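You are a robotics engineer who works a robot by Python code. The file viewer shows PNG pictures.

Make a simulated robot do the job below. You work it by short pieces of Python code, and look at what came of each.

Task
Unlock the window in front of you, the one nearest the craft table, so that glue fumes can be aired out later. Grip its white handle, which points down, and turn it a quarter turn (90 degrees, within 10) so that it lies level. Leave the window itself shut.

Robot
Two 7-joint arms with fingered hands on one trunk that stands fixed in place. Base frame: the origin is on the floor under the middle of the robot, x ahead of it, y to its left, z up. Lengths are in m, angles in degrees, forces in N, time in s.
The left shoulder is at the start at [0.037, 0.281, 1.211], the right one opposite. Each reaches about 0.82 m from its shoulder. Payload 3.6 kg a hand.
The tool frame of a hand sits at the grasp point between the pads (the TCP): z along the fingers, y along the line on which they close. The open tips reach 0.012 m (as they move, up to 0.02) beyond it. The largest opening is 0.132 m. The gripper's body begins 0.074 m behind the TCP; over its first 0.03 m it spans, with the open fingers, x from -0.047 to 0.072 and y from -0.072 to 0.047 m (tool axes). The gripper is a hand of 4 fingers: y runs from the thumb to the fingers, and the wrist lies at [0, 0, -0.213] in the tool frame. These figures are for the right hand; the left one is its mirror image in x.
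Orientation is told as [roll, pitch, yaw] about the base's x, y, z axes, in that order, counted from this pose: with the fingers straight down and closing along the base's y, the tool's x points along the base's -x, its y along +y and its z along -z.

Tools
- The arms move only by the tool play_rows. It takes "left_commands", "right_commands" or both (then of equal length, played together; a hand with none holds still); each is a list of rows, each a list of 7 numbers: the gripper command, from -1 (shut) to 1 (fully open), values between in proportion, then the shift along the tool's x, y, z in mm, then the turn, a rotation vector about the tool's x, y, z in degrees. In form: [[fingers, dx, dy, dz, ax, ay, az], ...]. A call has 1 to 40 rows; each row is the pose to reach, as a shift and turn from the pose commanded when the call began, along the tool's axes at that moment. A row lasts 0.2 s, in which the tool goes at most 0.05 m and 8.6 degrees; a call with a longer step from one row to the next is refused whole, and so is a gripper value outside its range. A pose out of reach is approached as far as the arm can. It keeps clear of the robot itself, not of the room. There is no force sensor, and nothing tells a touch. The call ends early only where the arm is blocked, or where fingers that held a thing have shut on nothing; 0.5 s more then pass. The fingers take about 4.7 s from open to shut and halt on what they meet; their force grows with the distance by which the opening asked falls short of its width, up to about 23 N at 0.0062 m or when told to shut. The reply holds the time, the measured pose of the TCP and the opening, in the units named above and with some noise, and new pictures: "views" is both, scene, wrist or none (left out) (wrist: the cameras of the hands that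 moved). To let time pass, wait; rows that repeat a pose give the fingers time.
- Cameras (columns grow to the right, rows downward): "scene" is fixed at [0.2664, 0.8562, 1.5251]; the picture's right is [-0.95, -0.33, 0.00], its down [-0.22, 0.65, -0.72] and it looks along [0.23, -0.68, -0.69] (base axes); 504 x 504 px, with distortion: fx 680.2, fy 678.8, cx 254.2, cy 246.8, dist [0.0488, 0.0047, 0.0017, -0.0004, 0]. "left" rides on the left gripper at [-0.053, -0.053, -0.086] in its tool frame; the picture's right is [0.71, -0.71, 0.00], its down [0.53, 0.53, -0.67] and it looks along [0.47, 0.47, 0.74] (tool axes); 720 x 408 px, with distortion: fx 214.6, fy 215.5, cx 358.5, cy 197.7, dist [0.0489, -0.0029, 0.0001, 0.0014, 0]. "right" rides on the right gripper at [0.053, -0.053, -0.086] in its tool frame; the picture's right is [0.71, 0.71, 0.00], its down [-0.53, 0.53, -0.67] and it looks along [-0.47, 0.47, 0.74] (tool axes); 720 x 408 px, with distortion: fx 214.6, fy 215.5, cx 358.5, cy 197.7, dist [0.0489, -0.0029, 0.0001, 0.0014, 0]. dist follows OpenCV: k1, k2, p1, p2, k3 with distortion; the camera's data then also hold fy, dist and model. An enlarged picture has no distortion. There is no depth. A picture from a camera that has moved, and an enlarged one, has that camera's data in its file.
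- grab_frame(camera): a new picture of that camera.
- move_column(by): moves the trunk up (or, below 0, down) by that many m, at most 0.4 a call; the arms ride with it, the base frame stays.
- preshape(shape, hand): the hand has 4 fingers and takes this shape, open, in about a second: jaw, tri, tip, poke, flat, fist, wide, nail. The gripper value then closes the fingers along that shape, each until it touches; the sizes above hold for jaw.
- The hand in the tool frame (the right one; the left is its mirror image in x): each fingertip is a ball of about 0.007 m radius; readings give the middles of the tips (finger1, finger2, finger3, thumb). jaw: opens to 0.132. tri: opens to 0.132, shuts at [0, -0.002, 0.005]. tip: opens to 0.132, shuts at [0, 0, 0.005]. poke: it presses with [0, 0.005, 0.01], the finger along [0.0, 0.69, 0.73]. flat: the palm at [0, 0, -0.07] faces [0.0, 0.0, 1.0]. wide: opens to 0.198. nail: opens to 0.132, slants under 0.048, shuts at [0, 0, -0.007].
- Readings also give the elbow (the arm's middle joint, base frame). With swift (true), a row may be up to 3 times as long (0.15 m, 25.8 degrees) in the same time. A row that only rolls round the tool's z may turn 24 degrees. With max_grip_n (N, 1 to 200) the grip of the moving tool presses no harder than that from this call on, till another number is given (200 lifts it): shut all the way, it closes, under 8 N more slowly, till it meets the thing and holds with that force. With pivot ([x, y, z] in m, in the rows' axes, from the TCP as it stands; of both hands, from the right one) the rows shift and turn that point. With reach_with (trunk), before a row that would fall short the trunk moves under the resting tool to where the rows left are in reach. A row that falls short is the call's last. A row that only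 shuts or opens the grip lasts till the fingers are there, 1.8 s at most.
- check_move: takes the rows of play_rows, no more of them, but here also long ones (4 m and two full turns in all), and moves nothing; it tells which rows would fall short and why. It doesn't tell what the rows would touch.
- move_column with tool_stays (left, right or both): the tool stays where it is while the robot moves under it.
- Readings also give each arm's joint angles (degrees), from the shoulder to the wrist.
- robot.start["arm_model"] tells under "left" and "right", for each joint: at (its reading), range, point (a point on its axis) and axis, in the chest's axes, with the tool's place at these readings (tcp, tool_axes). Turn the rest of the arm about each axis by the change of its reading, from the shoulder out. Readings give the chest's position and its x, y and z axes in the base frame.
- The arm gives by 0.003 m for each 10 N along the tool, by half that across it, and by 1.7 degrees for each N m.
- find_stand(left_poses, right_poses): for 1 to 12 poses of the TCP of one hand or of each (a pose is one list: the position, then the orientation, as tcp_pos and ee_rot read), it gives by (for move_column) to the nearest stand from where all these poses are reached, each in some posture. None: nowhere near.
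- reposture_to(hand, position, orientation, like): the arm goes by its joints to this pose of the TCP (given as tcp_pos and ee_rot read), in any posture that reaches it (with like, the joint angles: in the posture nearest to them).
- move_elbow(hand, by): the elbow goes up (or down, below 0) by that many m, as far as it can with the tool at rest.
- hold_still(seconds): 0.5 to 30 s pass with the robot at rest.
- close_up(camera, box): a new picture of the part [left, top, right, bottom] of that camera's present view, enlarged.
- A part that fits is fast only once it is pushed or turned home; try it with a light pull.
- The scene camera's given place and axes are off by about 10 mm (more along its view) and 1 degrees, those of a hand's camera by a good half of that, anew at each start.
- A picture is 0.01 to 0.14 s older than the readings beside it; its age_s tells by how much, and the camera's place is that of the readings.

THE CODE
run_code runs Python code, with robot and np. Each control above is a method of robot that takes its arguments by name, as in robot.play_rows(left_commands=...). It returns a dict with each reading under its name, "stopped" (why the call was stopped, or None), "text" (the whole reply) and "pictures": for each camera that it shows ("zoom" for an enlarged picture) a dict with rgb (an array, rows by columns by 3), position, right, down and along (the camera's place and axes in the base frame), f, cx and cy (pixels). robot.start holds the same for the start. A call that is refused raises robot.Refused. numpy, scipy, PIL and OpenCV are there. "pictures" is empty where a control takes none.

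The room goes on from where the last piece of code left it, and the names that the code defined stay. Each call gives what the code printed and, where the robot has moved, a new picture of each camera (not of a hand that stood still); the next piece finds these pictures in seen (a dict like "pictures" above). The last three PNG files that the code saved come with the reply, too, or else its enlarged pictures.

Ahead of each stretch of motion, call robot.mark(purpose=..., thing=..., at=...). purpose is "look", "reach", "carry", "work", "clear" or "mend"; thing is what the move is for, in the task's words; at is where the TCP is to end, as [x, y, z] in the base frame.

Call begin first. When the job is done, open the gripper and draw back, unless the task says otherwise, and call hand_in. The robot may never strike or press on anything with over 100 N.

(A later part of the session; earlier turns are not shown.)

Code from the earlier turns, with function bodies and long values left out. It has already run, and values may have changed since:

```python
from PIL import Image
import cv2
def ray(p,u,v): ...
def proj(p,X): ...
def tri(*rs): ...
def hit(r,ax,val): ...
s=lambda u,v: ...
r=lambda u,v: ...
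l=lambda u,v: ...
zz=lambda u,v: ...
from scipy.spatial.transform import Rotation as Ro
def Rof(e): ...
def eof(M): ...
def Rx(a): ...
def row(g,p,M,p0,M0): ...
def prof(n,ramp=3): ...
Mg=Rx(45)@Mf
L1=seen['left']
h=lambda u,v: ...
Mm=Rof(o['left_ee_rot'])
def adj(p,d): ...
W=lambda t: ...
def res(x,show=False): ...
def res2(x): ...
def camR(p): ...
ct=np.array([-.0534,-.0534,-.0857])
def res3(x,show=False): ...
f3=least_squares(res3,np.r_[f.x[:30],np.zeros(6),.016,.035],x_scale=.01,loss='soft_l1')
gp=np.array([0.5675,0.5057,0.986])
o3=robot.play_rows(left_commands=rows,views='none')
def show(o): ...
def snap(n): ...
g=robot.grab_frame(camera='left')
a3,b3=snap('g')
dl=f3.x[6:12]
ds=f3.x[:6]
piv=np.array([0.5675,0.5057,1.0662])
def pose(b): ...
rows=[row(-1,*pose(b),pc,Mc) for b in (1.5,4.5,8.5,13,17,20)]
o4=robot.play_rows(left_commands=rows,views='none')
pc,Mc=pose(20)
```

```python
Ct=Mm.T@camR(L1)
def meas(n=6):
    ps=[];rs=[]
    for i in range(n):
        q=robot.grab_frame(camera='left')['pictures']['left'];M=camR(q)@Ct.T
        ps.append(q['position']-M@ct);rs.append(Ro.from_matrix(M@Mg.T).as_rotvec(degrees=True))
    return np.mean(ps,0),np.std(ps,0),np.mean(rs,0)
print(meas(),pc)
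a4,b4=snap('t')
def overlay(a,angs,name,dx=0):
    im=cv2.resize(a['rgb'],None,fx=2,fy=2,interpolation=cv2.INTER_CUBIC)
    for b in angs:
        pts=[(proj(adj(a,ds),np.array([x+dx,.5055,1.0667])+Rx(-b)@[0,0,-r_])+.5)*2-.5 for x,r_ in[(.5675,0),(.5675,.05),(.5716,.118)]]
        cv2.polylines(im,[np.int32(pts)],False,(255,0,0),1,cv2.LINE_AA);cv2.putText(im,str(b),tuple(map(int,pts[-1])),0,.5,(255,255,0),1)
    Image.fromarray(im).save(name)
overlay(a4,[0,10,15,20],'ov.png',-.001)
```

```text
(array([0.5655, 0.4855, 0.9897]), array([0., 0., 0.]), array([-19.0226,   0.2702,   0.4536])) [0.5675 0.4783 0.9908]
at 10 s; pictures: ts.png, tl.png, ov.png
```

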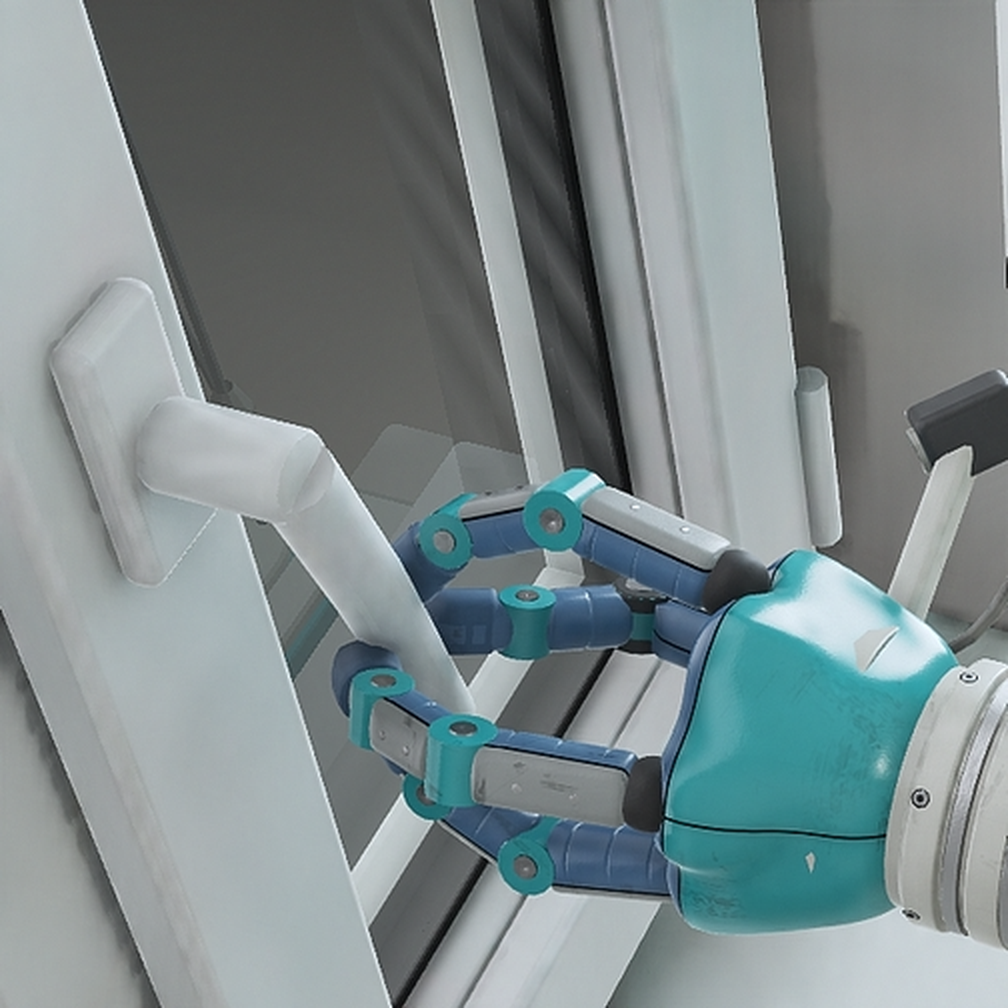

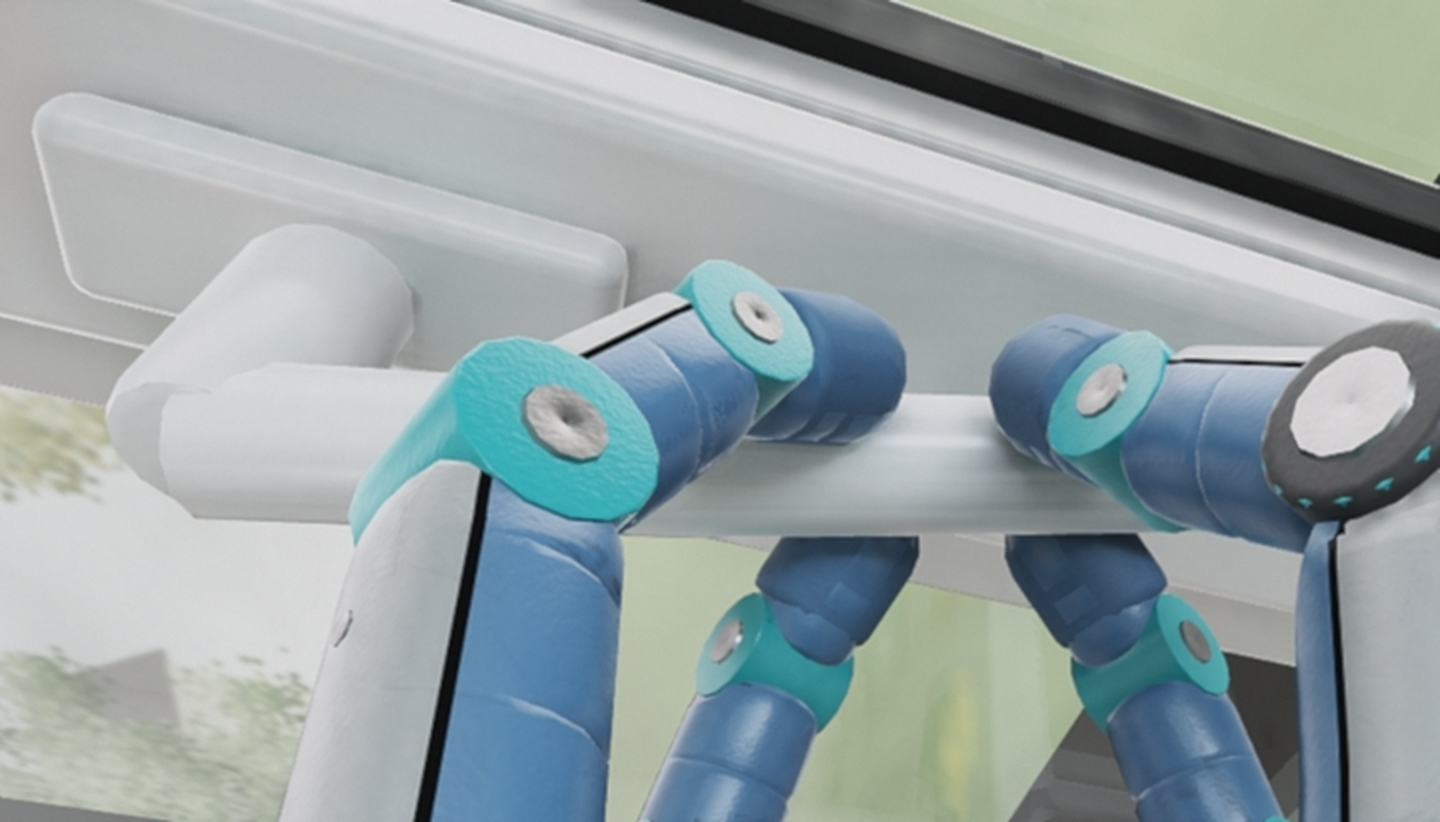

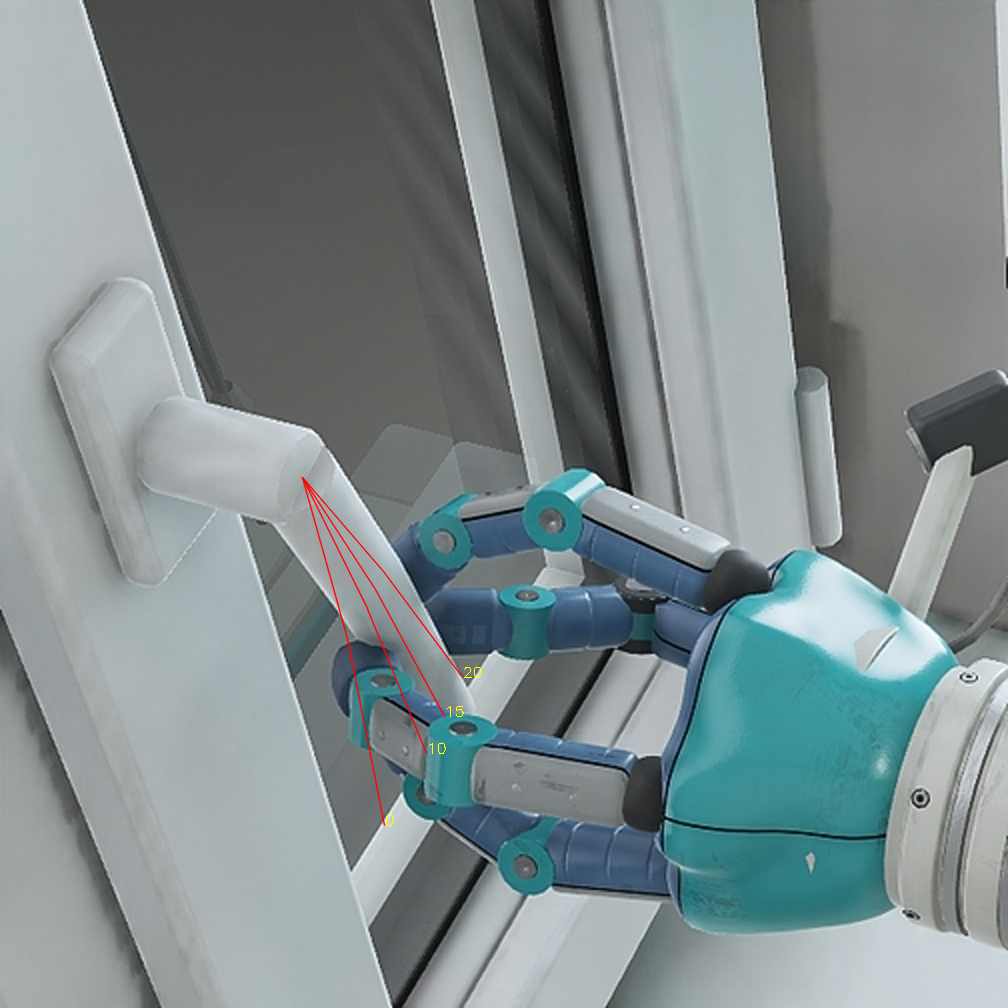

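```python
def pose2(b,dx,lag): return piv+[dx,0,0]+Rx(-b)@(gp-piv),Rx(-(b-lag))@Mg
def ang(o):
    d=np.array(o['left_tcp_pos'])-piv;return np.degrees(np.arctan2(-d[1],-d[2])),np.hypot(d[1],d[2]),d[0]
robot.mark(purpose='work',thing='white window handle',at=pose2(90,.002,0)[0].tolist())
seq=[(23,.001,1),(27,.002,2)]
o5=robot.play_rows(left_commands=[row(-1,*pose2(*q),pc,Mc) for q in seq],views='none')
pc,Mc=pose2(*seq[-1]);show(o5);print(ang(o5))
if o5['stopped'] is None and ang(o5)[0]>20:
    seq=[(27+(92-27)*t,.002,2) for t in prof(14,2.5)]
    o6=robot.play_rows(left_commands=[row(-1,*pose2(*q),pc,Mc) for q in seq],views='none')
    pc,Mc=pose2(*seq[-1]);show(o6);print(ang(o6))
a5,b5=snap('t');overlay(a5,[20,80,90,100],'ov.png')
```

```text
{'stopped': None, 'clock': 10.9, 'left_tcp_pos': [0.5672, 0.4762, 0.9918], 'left_ee_rot': [89.0, -68.9, -88.6], 'left_finger_gap': 0.0255, 'left_shape': 'jaw', 'left_fingertips': [[-0.0165, 0.0003, 0.0036], [-0.0007, 0.0161, 0.004], [0.0181, 0.0, 0.0048], [0.0005, -0.0155, 0.0034]], 'left_joint angles': [4.2, 29.7, 10.8, 99.1, -138.8, 17.1, -122.1], 'left_elbow': [0.0713, 0.4403, 0.9406], "left joints allow a turn about the tool's z of": [80.0, -220.0]}
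(np.float64(21.62859211398825), np.float64(0.08003505481974761), np.float64(-0.00029999999999996696))
{'stopped': None, 'clock': 14.3, 'left_tcp_pos': [0.5678, 0.4249, 1.0614], 'left_ee_rot': [-89.1, -46.1, 88.7], 'left_finger_gap': 0.025, 'left_shape': 'jaw', 'left_fingertips': [[-0.0165, 0.0003, 0.0036], [-0.0007, 0.0161, 0.004], [0.0181, 0.0, 0.0048], [0.0005, -0.0155, 0.0034]], 'left_joint angles': [17.6, 1.9, 32.3, 112.8, -142.9, 48.1, -80.4], 'left_elbow': [0.1397, 0.3017, 0.915], "left joints allow a turn about the tool's z of": [140.0, -50.0]}
(np.float64(86.60028584087665), np.float64(0.08094244869041217), np.float64(0.00029999999999996696))
at 14 s; pictures: scene, left, ts.png, tl.png, ov.png
```

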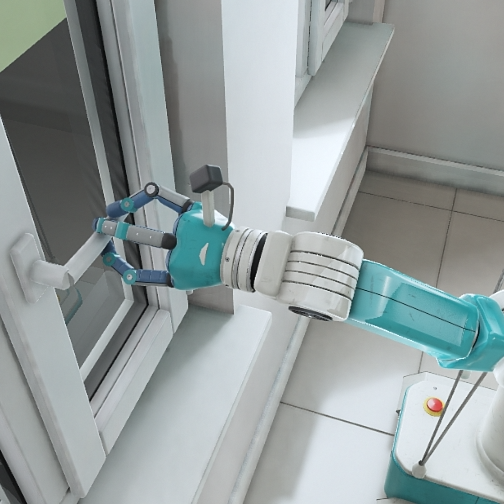

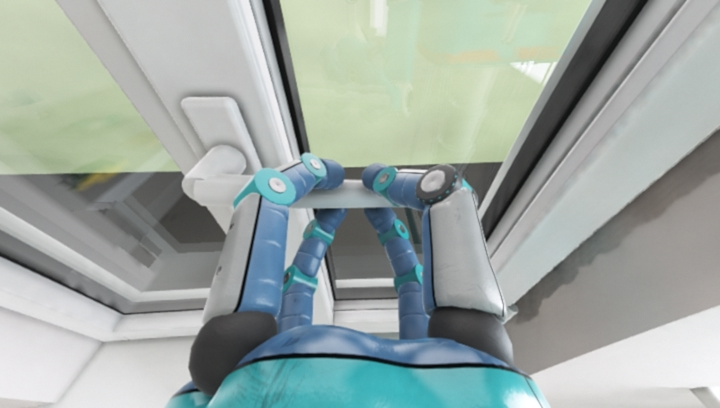

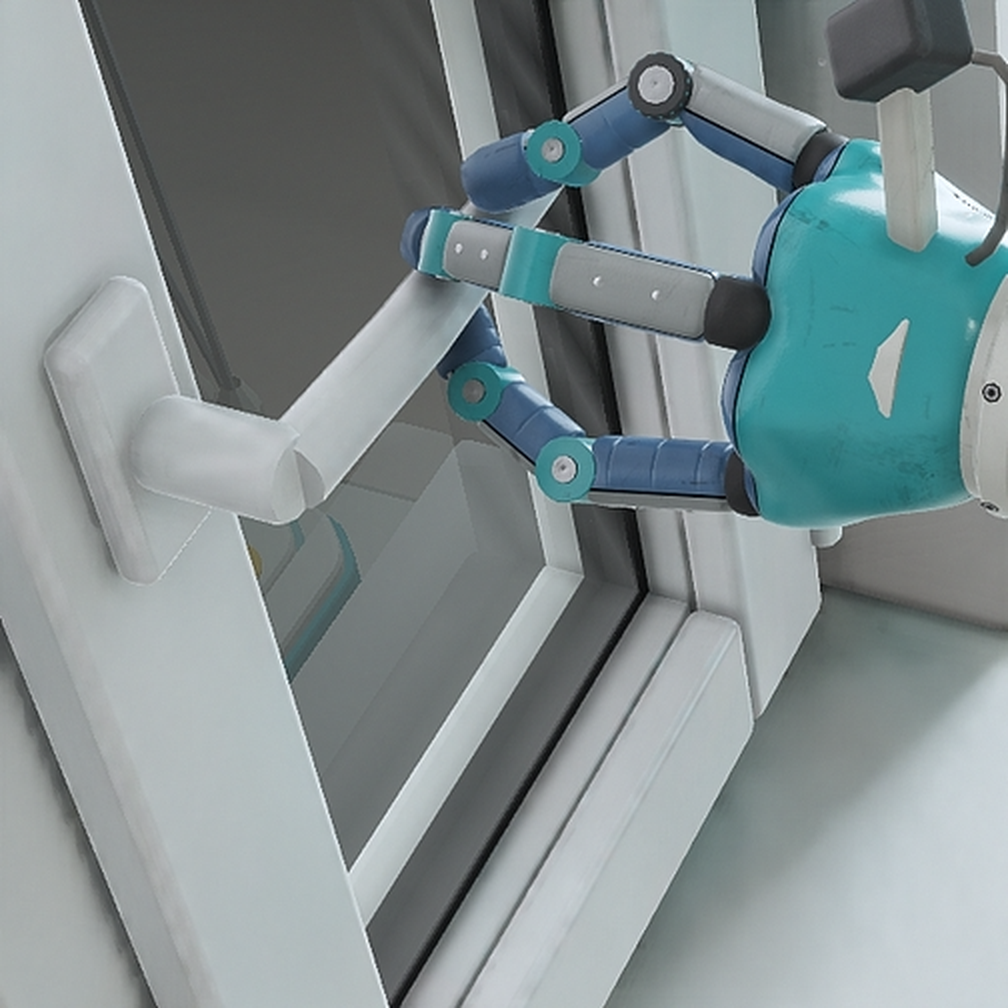

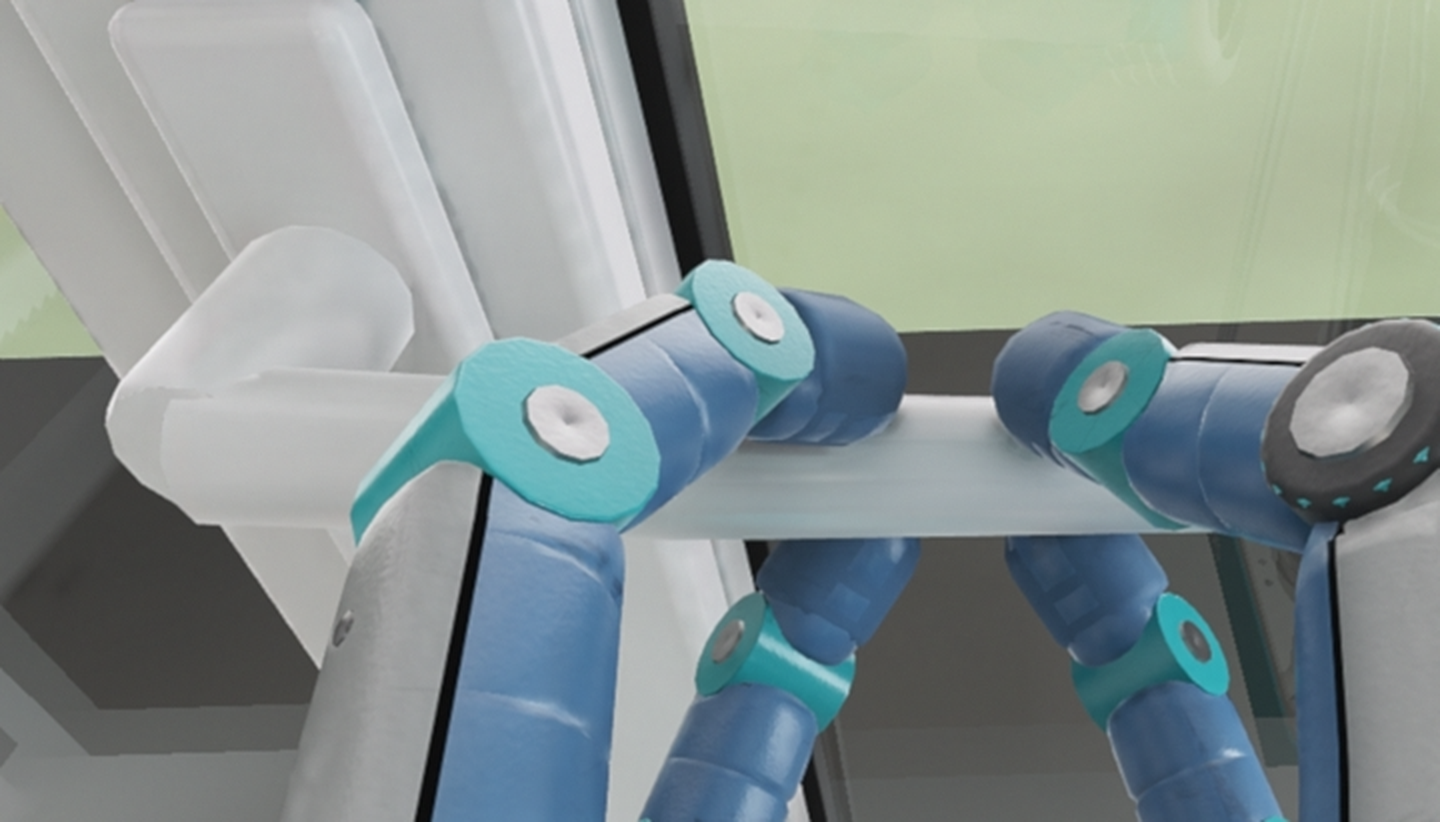

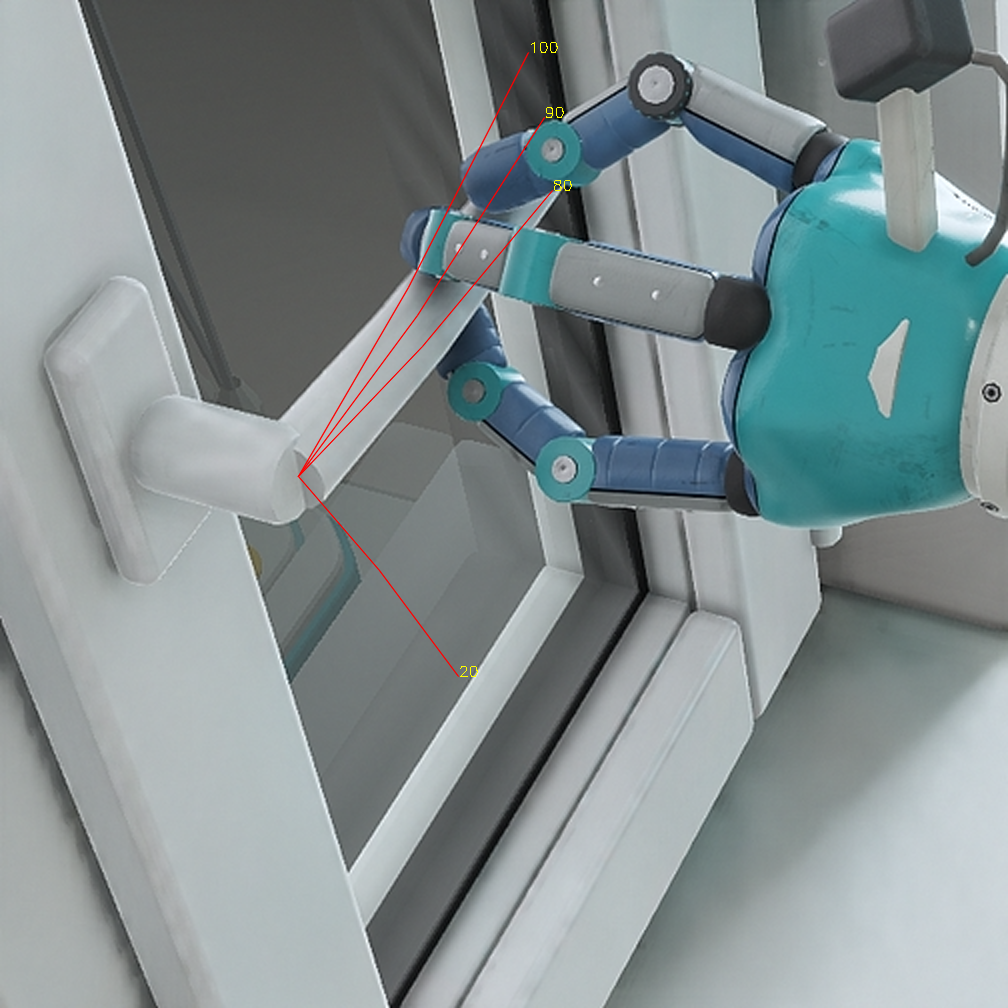

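```python
robot.mark(purpose='work',thing='white window handle',at=pose2(90,.002,0)[0].tolist())
q=(95.3,.002,3)
o7=robot.play_rows(left_commands=[row(-1,*pose2(*q),pc,Mc)],views='none');pc,Mc=pose2(*q);print(o7['stopped'],ang(o7))
q=(90.5,.0012,-.5)
back=pose2(*q)[0]+[-.13,0,0]
robot.mark(purpose='clear',thing='white window handle',at=back.tolist())
o8=robot.play_rows(left_commands=[row(-1,*pose2(*q),pc,Mc),row(-0.05,*pose2(*q),pc,Mc)],views='none');pc,Mc=pose2(*q);show(o8);print(ang(o8))
a6,b6=snap('t');overlay(a6,[80,90,100],'ov.png')
```

```text
None (np.float64(89.07709948666827), np.float64(0.08071047020058802), np.float64(-0.0006000000000000449))
{'stopped': None, 'clock': 16.6, 'left_tcp_pos': [0.5677, 0.4253, 1.0674], 'left_ee_rot': [-90.1, -44.1, 89.8], 'left_finger_gap': 0.0636, 'left_shape': 'jaw', 'left_fingertips': [[-0.0381, 0.0005, 0.0054], [0.0001, 0.0392, 0.0052], [0.0395, 0.0001, 0.0046], [0.0005, -0.0388, 0.0044]], 'left_joint angles': [18.3, 1.4, 32.9, 112.9, -143.0, 48.2, -78.8], 'left_elbow': [0.1437, 0.2956, 0.918], "left joints allow a turn about the tool's z of": [140.0, -50.0]}
(np.float64(90.85509739626663), np.float64(0.08040895472520461), np.float64(0.00019999999999997797))
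at 17 s; pictures: scene, left, ts.png, tl.png, ov.png
```

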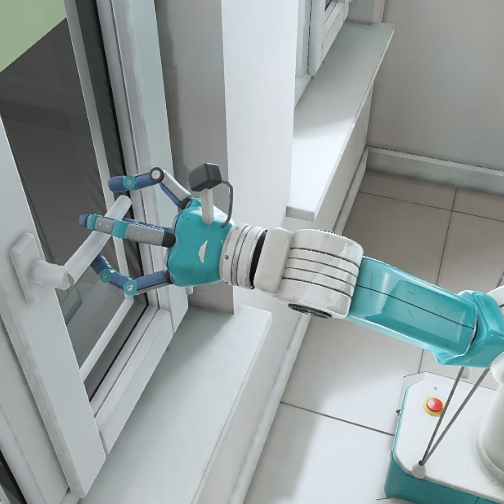

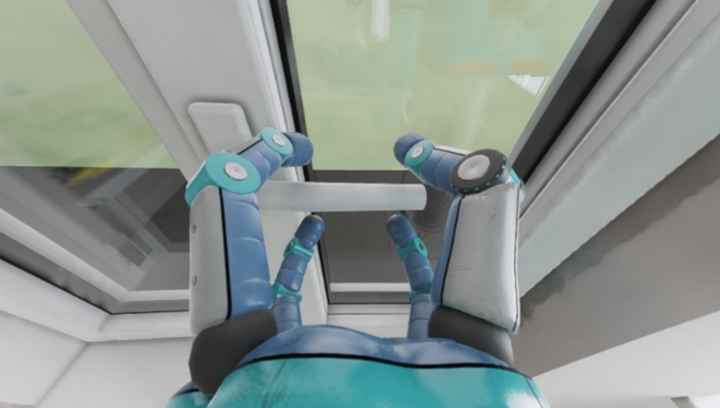

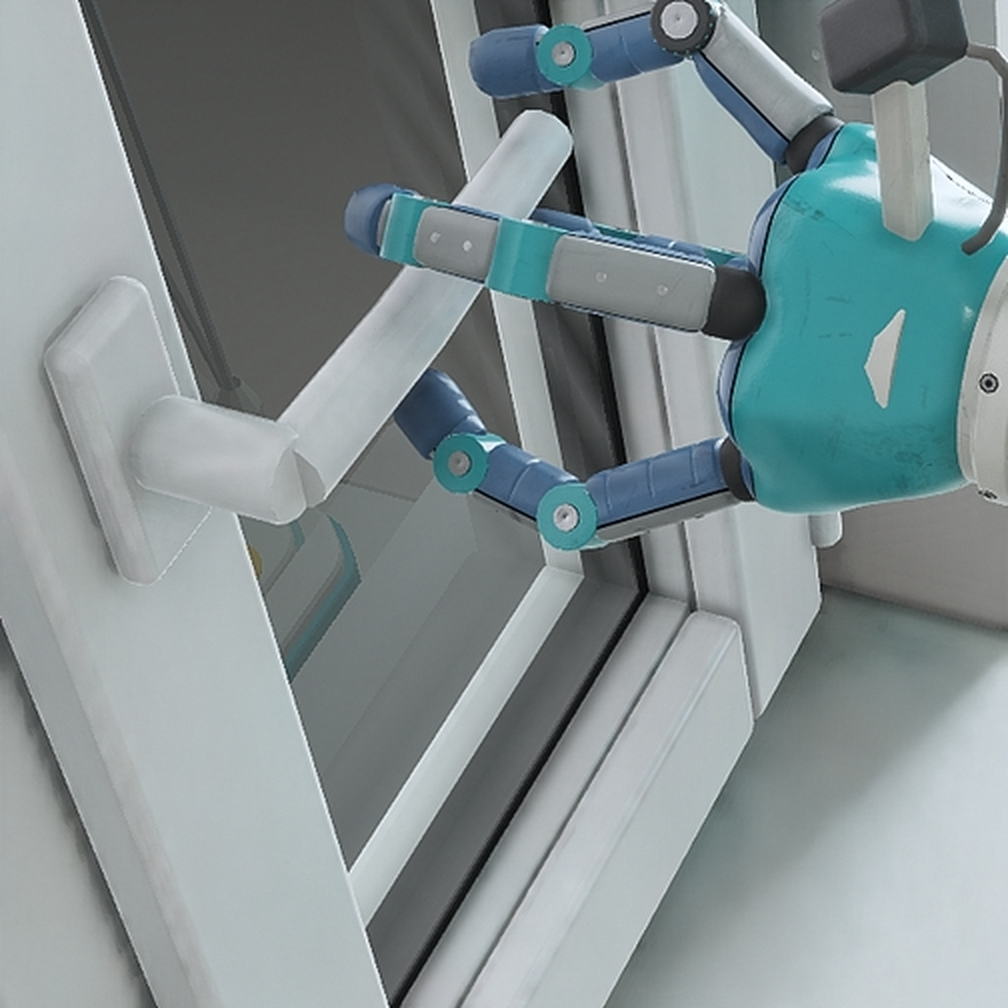

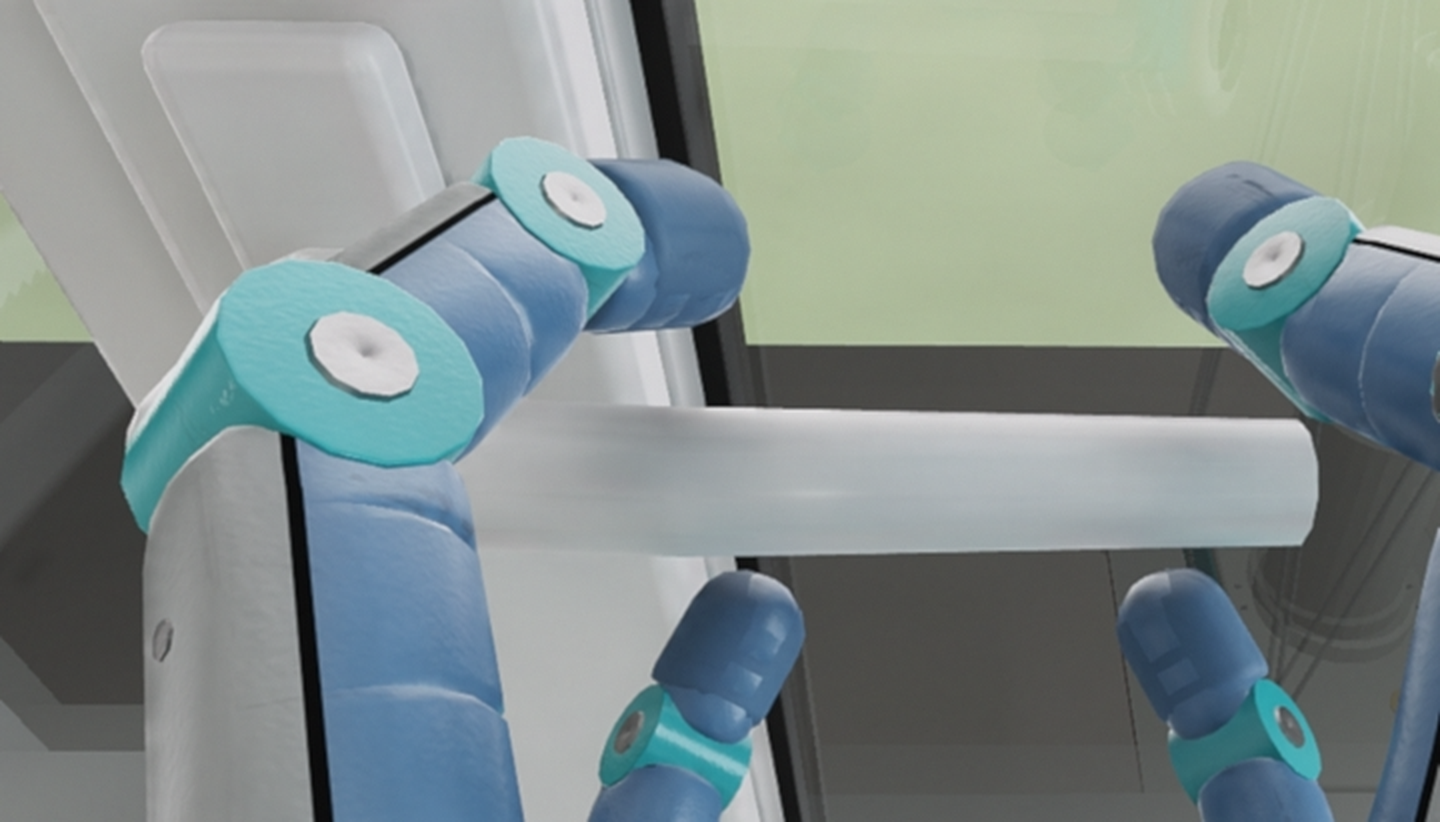

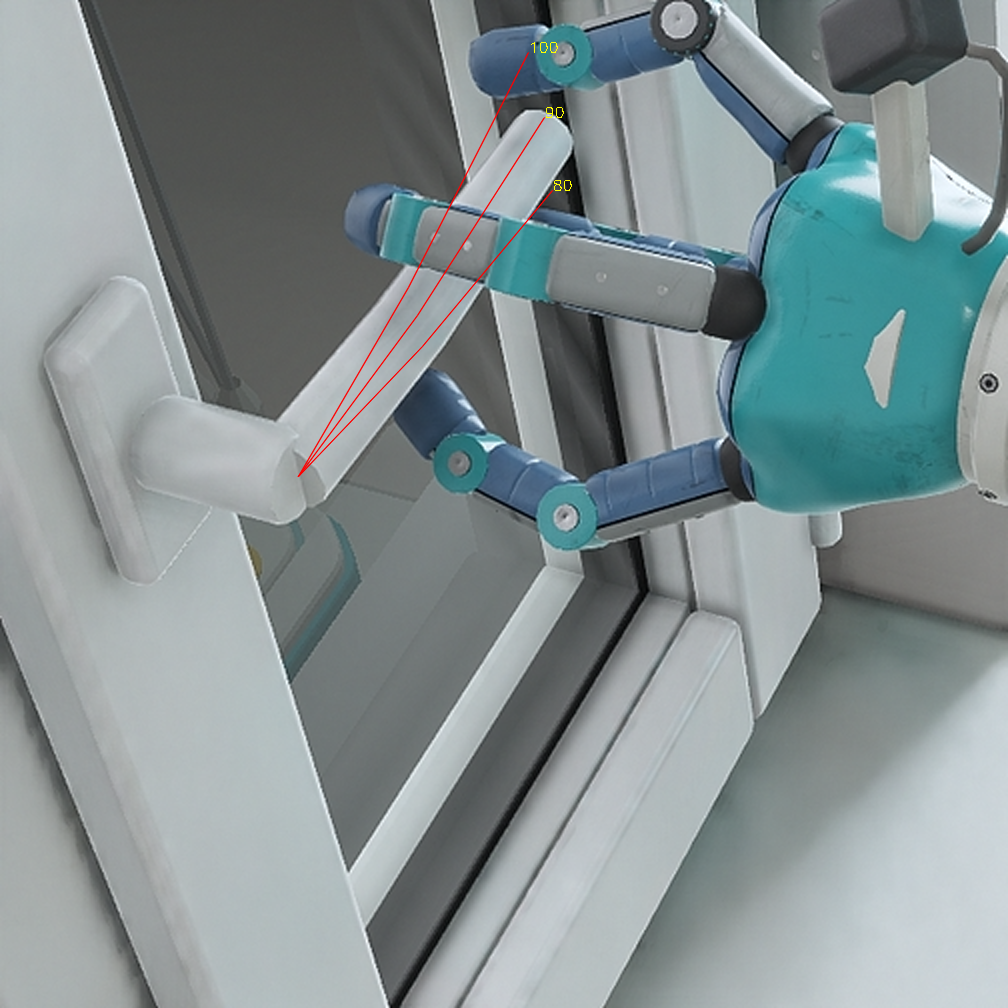

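```python
rows=[row(1,pc+(back-pc)*t,Mc,pc,Mc) for t in prof(8,3)]
c=robot.check_move(left_commands=rows)['text'];print(c)
if 'every row is in reach' in c:
    robot.mark(purpose='clear',thing='white window handle',at=back.tolist())
    o9=robot.play_rows(left_commands=rows,views='none');pc=back.copy();show(o9)
    a7,b7=snap('t');overlay(a7,[0,80,90,100],'ov.png')
    G=lambda a:cv2.cvtColor(a['rgb'],cv2.COLOR_RGB2GRAY)[120:300,5:68].astype(np.float32)
    print('plate shift px',cv2.phaseCorrelate(G(a3),G(a7),cv2.createHanningWindow((63,180),cv2.CV_32F)))
```

```text
every row is in reach
left fingertips at the last pose, as now bent (base frame): [[0.443, 0.452, 1.094], [0.443, 0.452, 1.039], [0.443, 0.397, 1.04], [0.443, 0.399, 1.095]]
{'stopped': None, 'clock': 18.7, 'left_tcp_pos': [0.4367, 0.4256, 1.0687], 'left_ee_rot': [-90.0, -44.1, 89.8], 'left_finger_gap': 0.1319, 'left_shape': 'jaw', 'left_fingertips': [[-0.0716, -0.0001, 0.0045], [-0.0001, 0.0732, 0.005], [0.0722, -0.0001, 0.0057], [0.0001, -0.0733, 0.0054]], 'left_joint angles': [-0.3, -1.9, 35.8, 135.5, -133.7, 54.6, -76.4], 'left_elbow': [0.0399, 0.287, 0.8951], "left joints allow a turn about the tool's z of": [150.0, -50.0]}
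plate shift px ((-0.18868574955288864, 0.1271527449910934), 0.9206748156083955)
at 19 s; pictures: scene, left, ts.png, tl.png, ov.png
```

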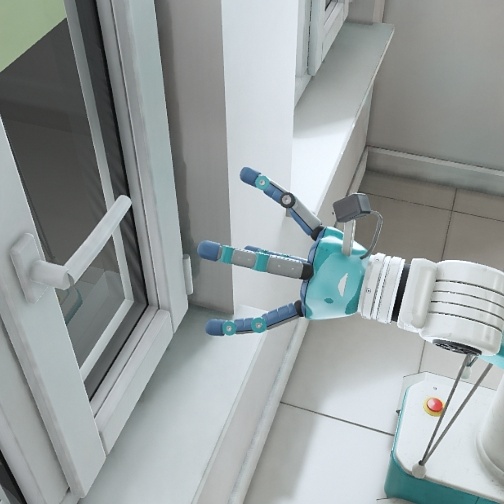

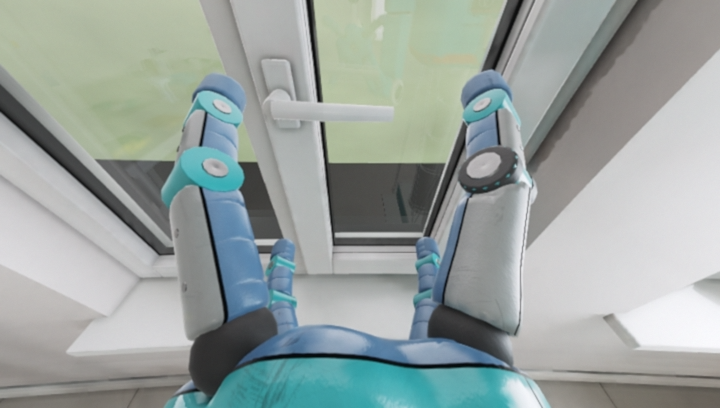

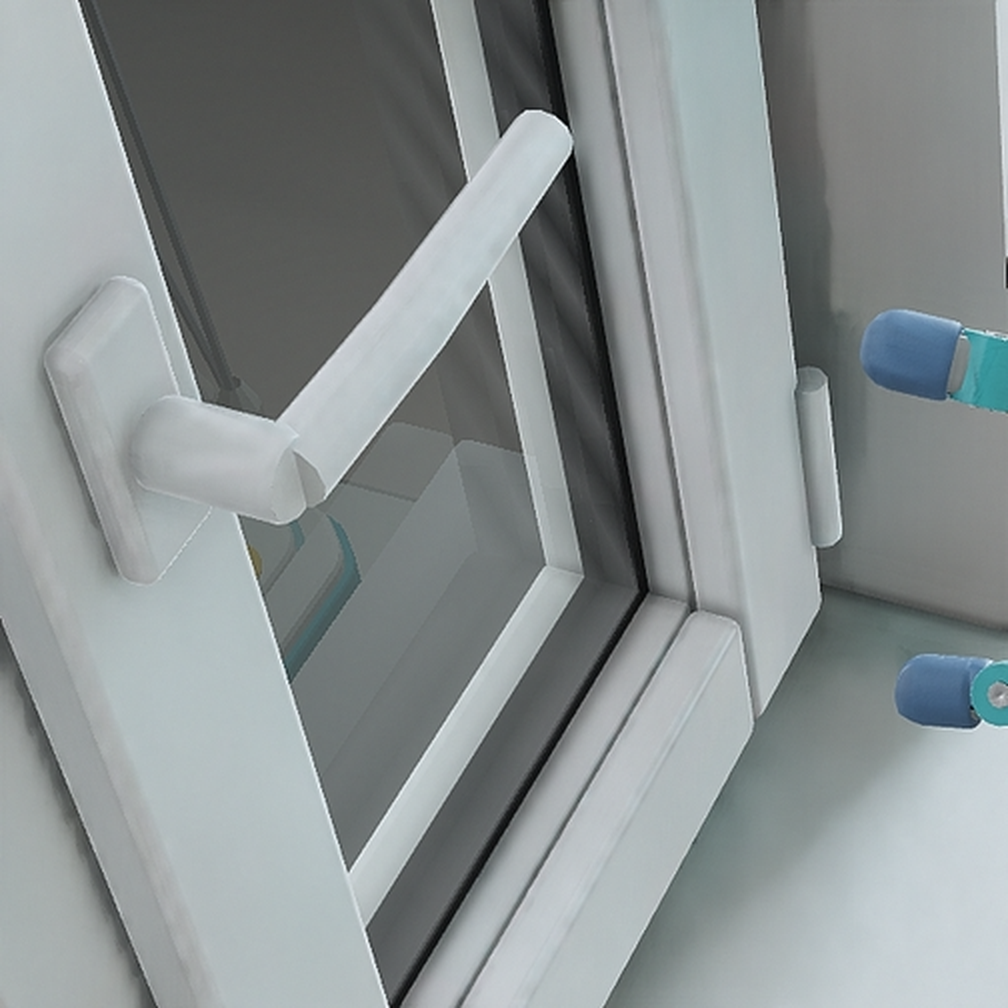

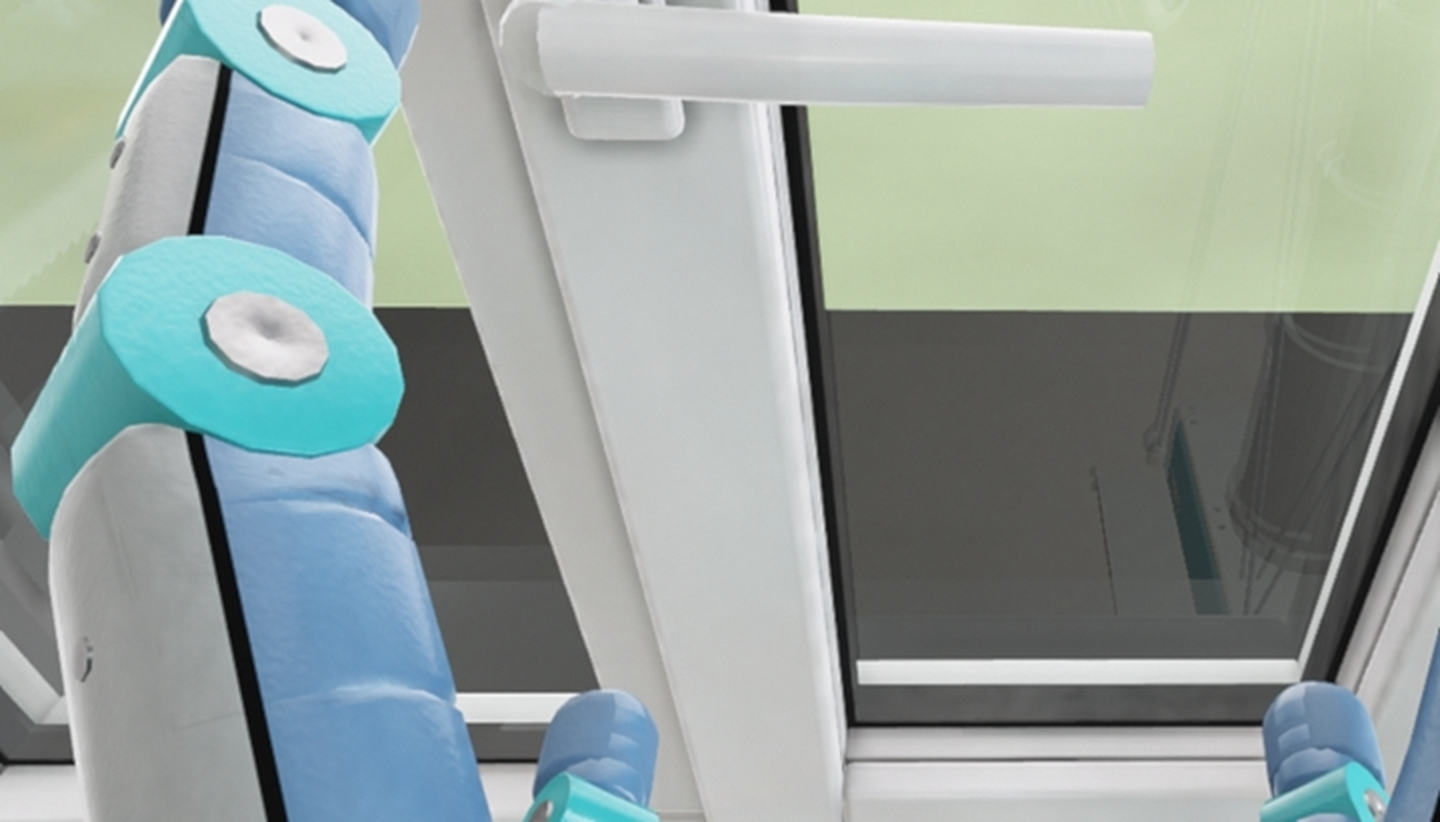

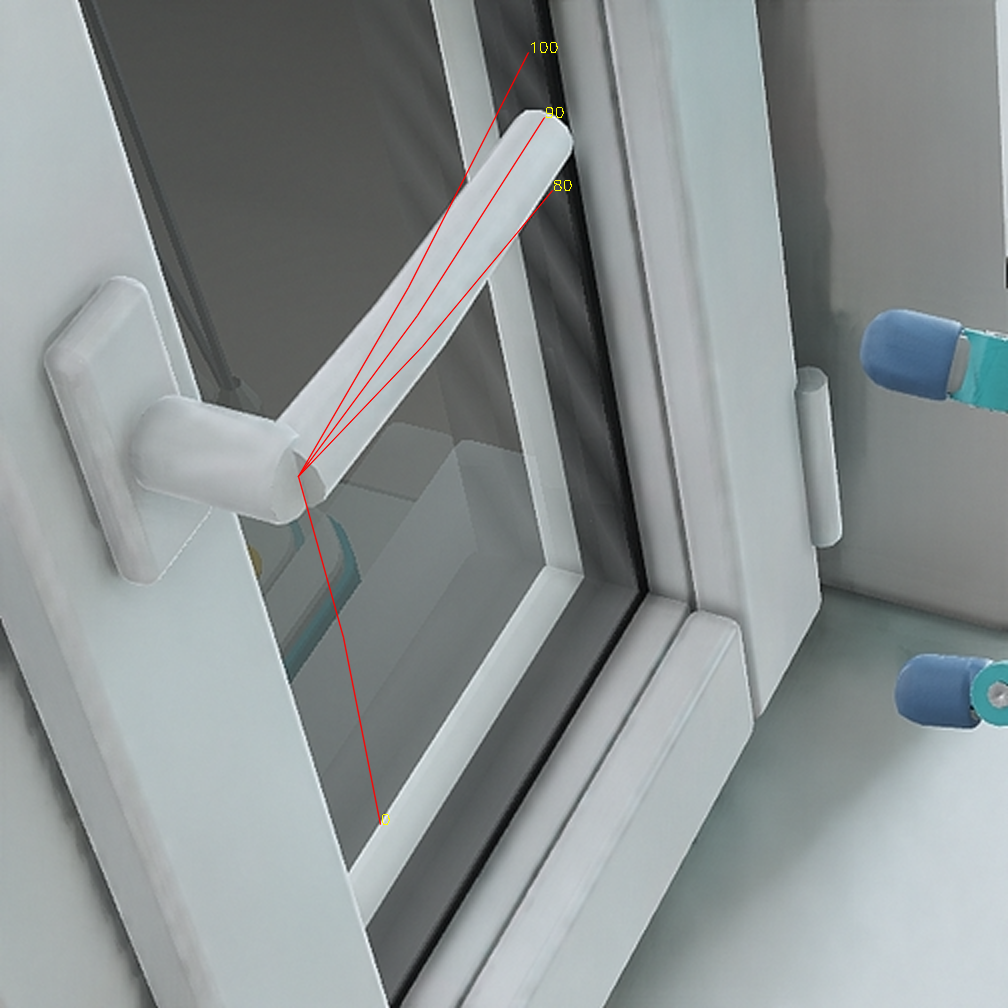

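Request:
hand_in()

```text
Handed in.
```

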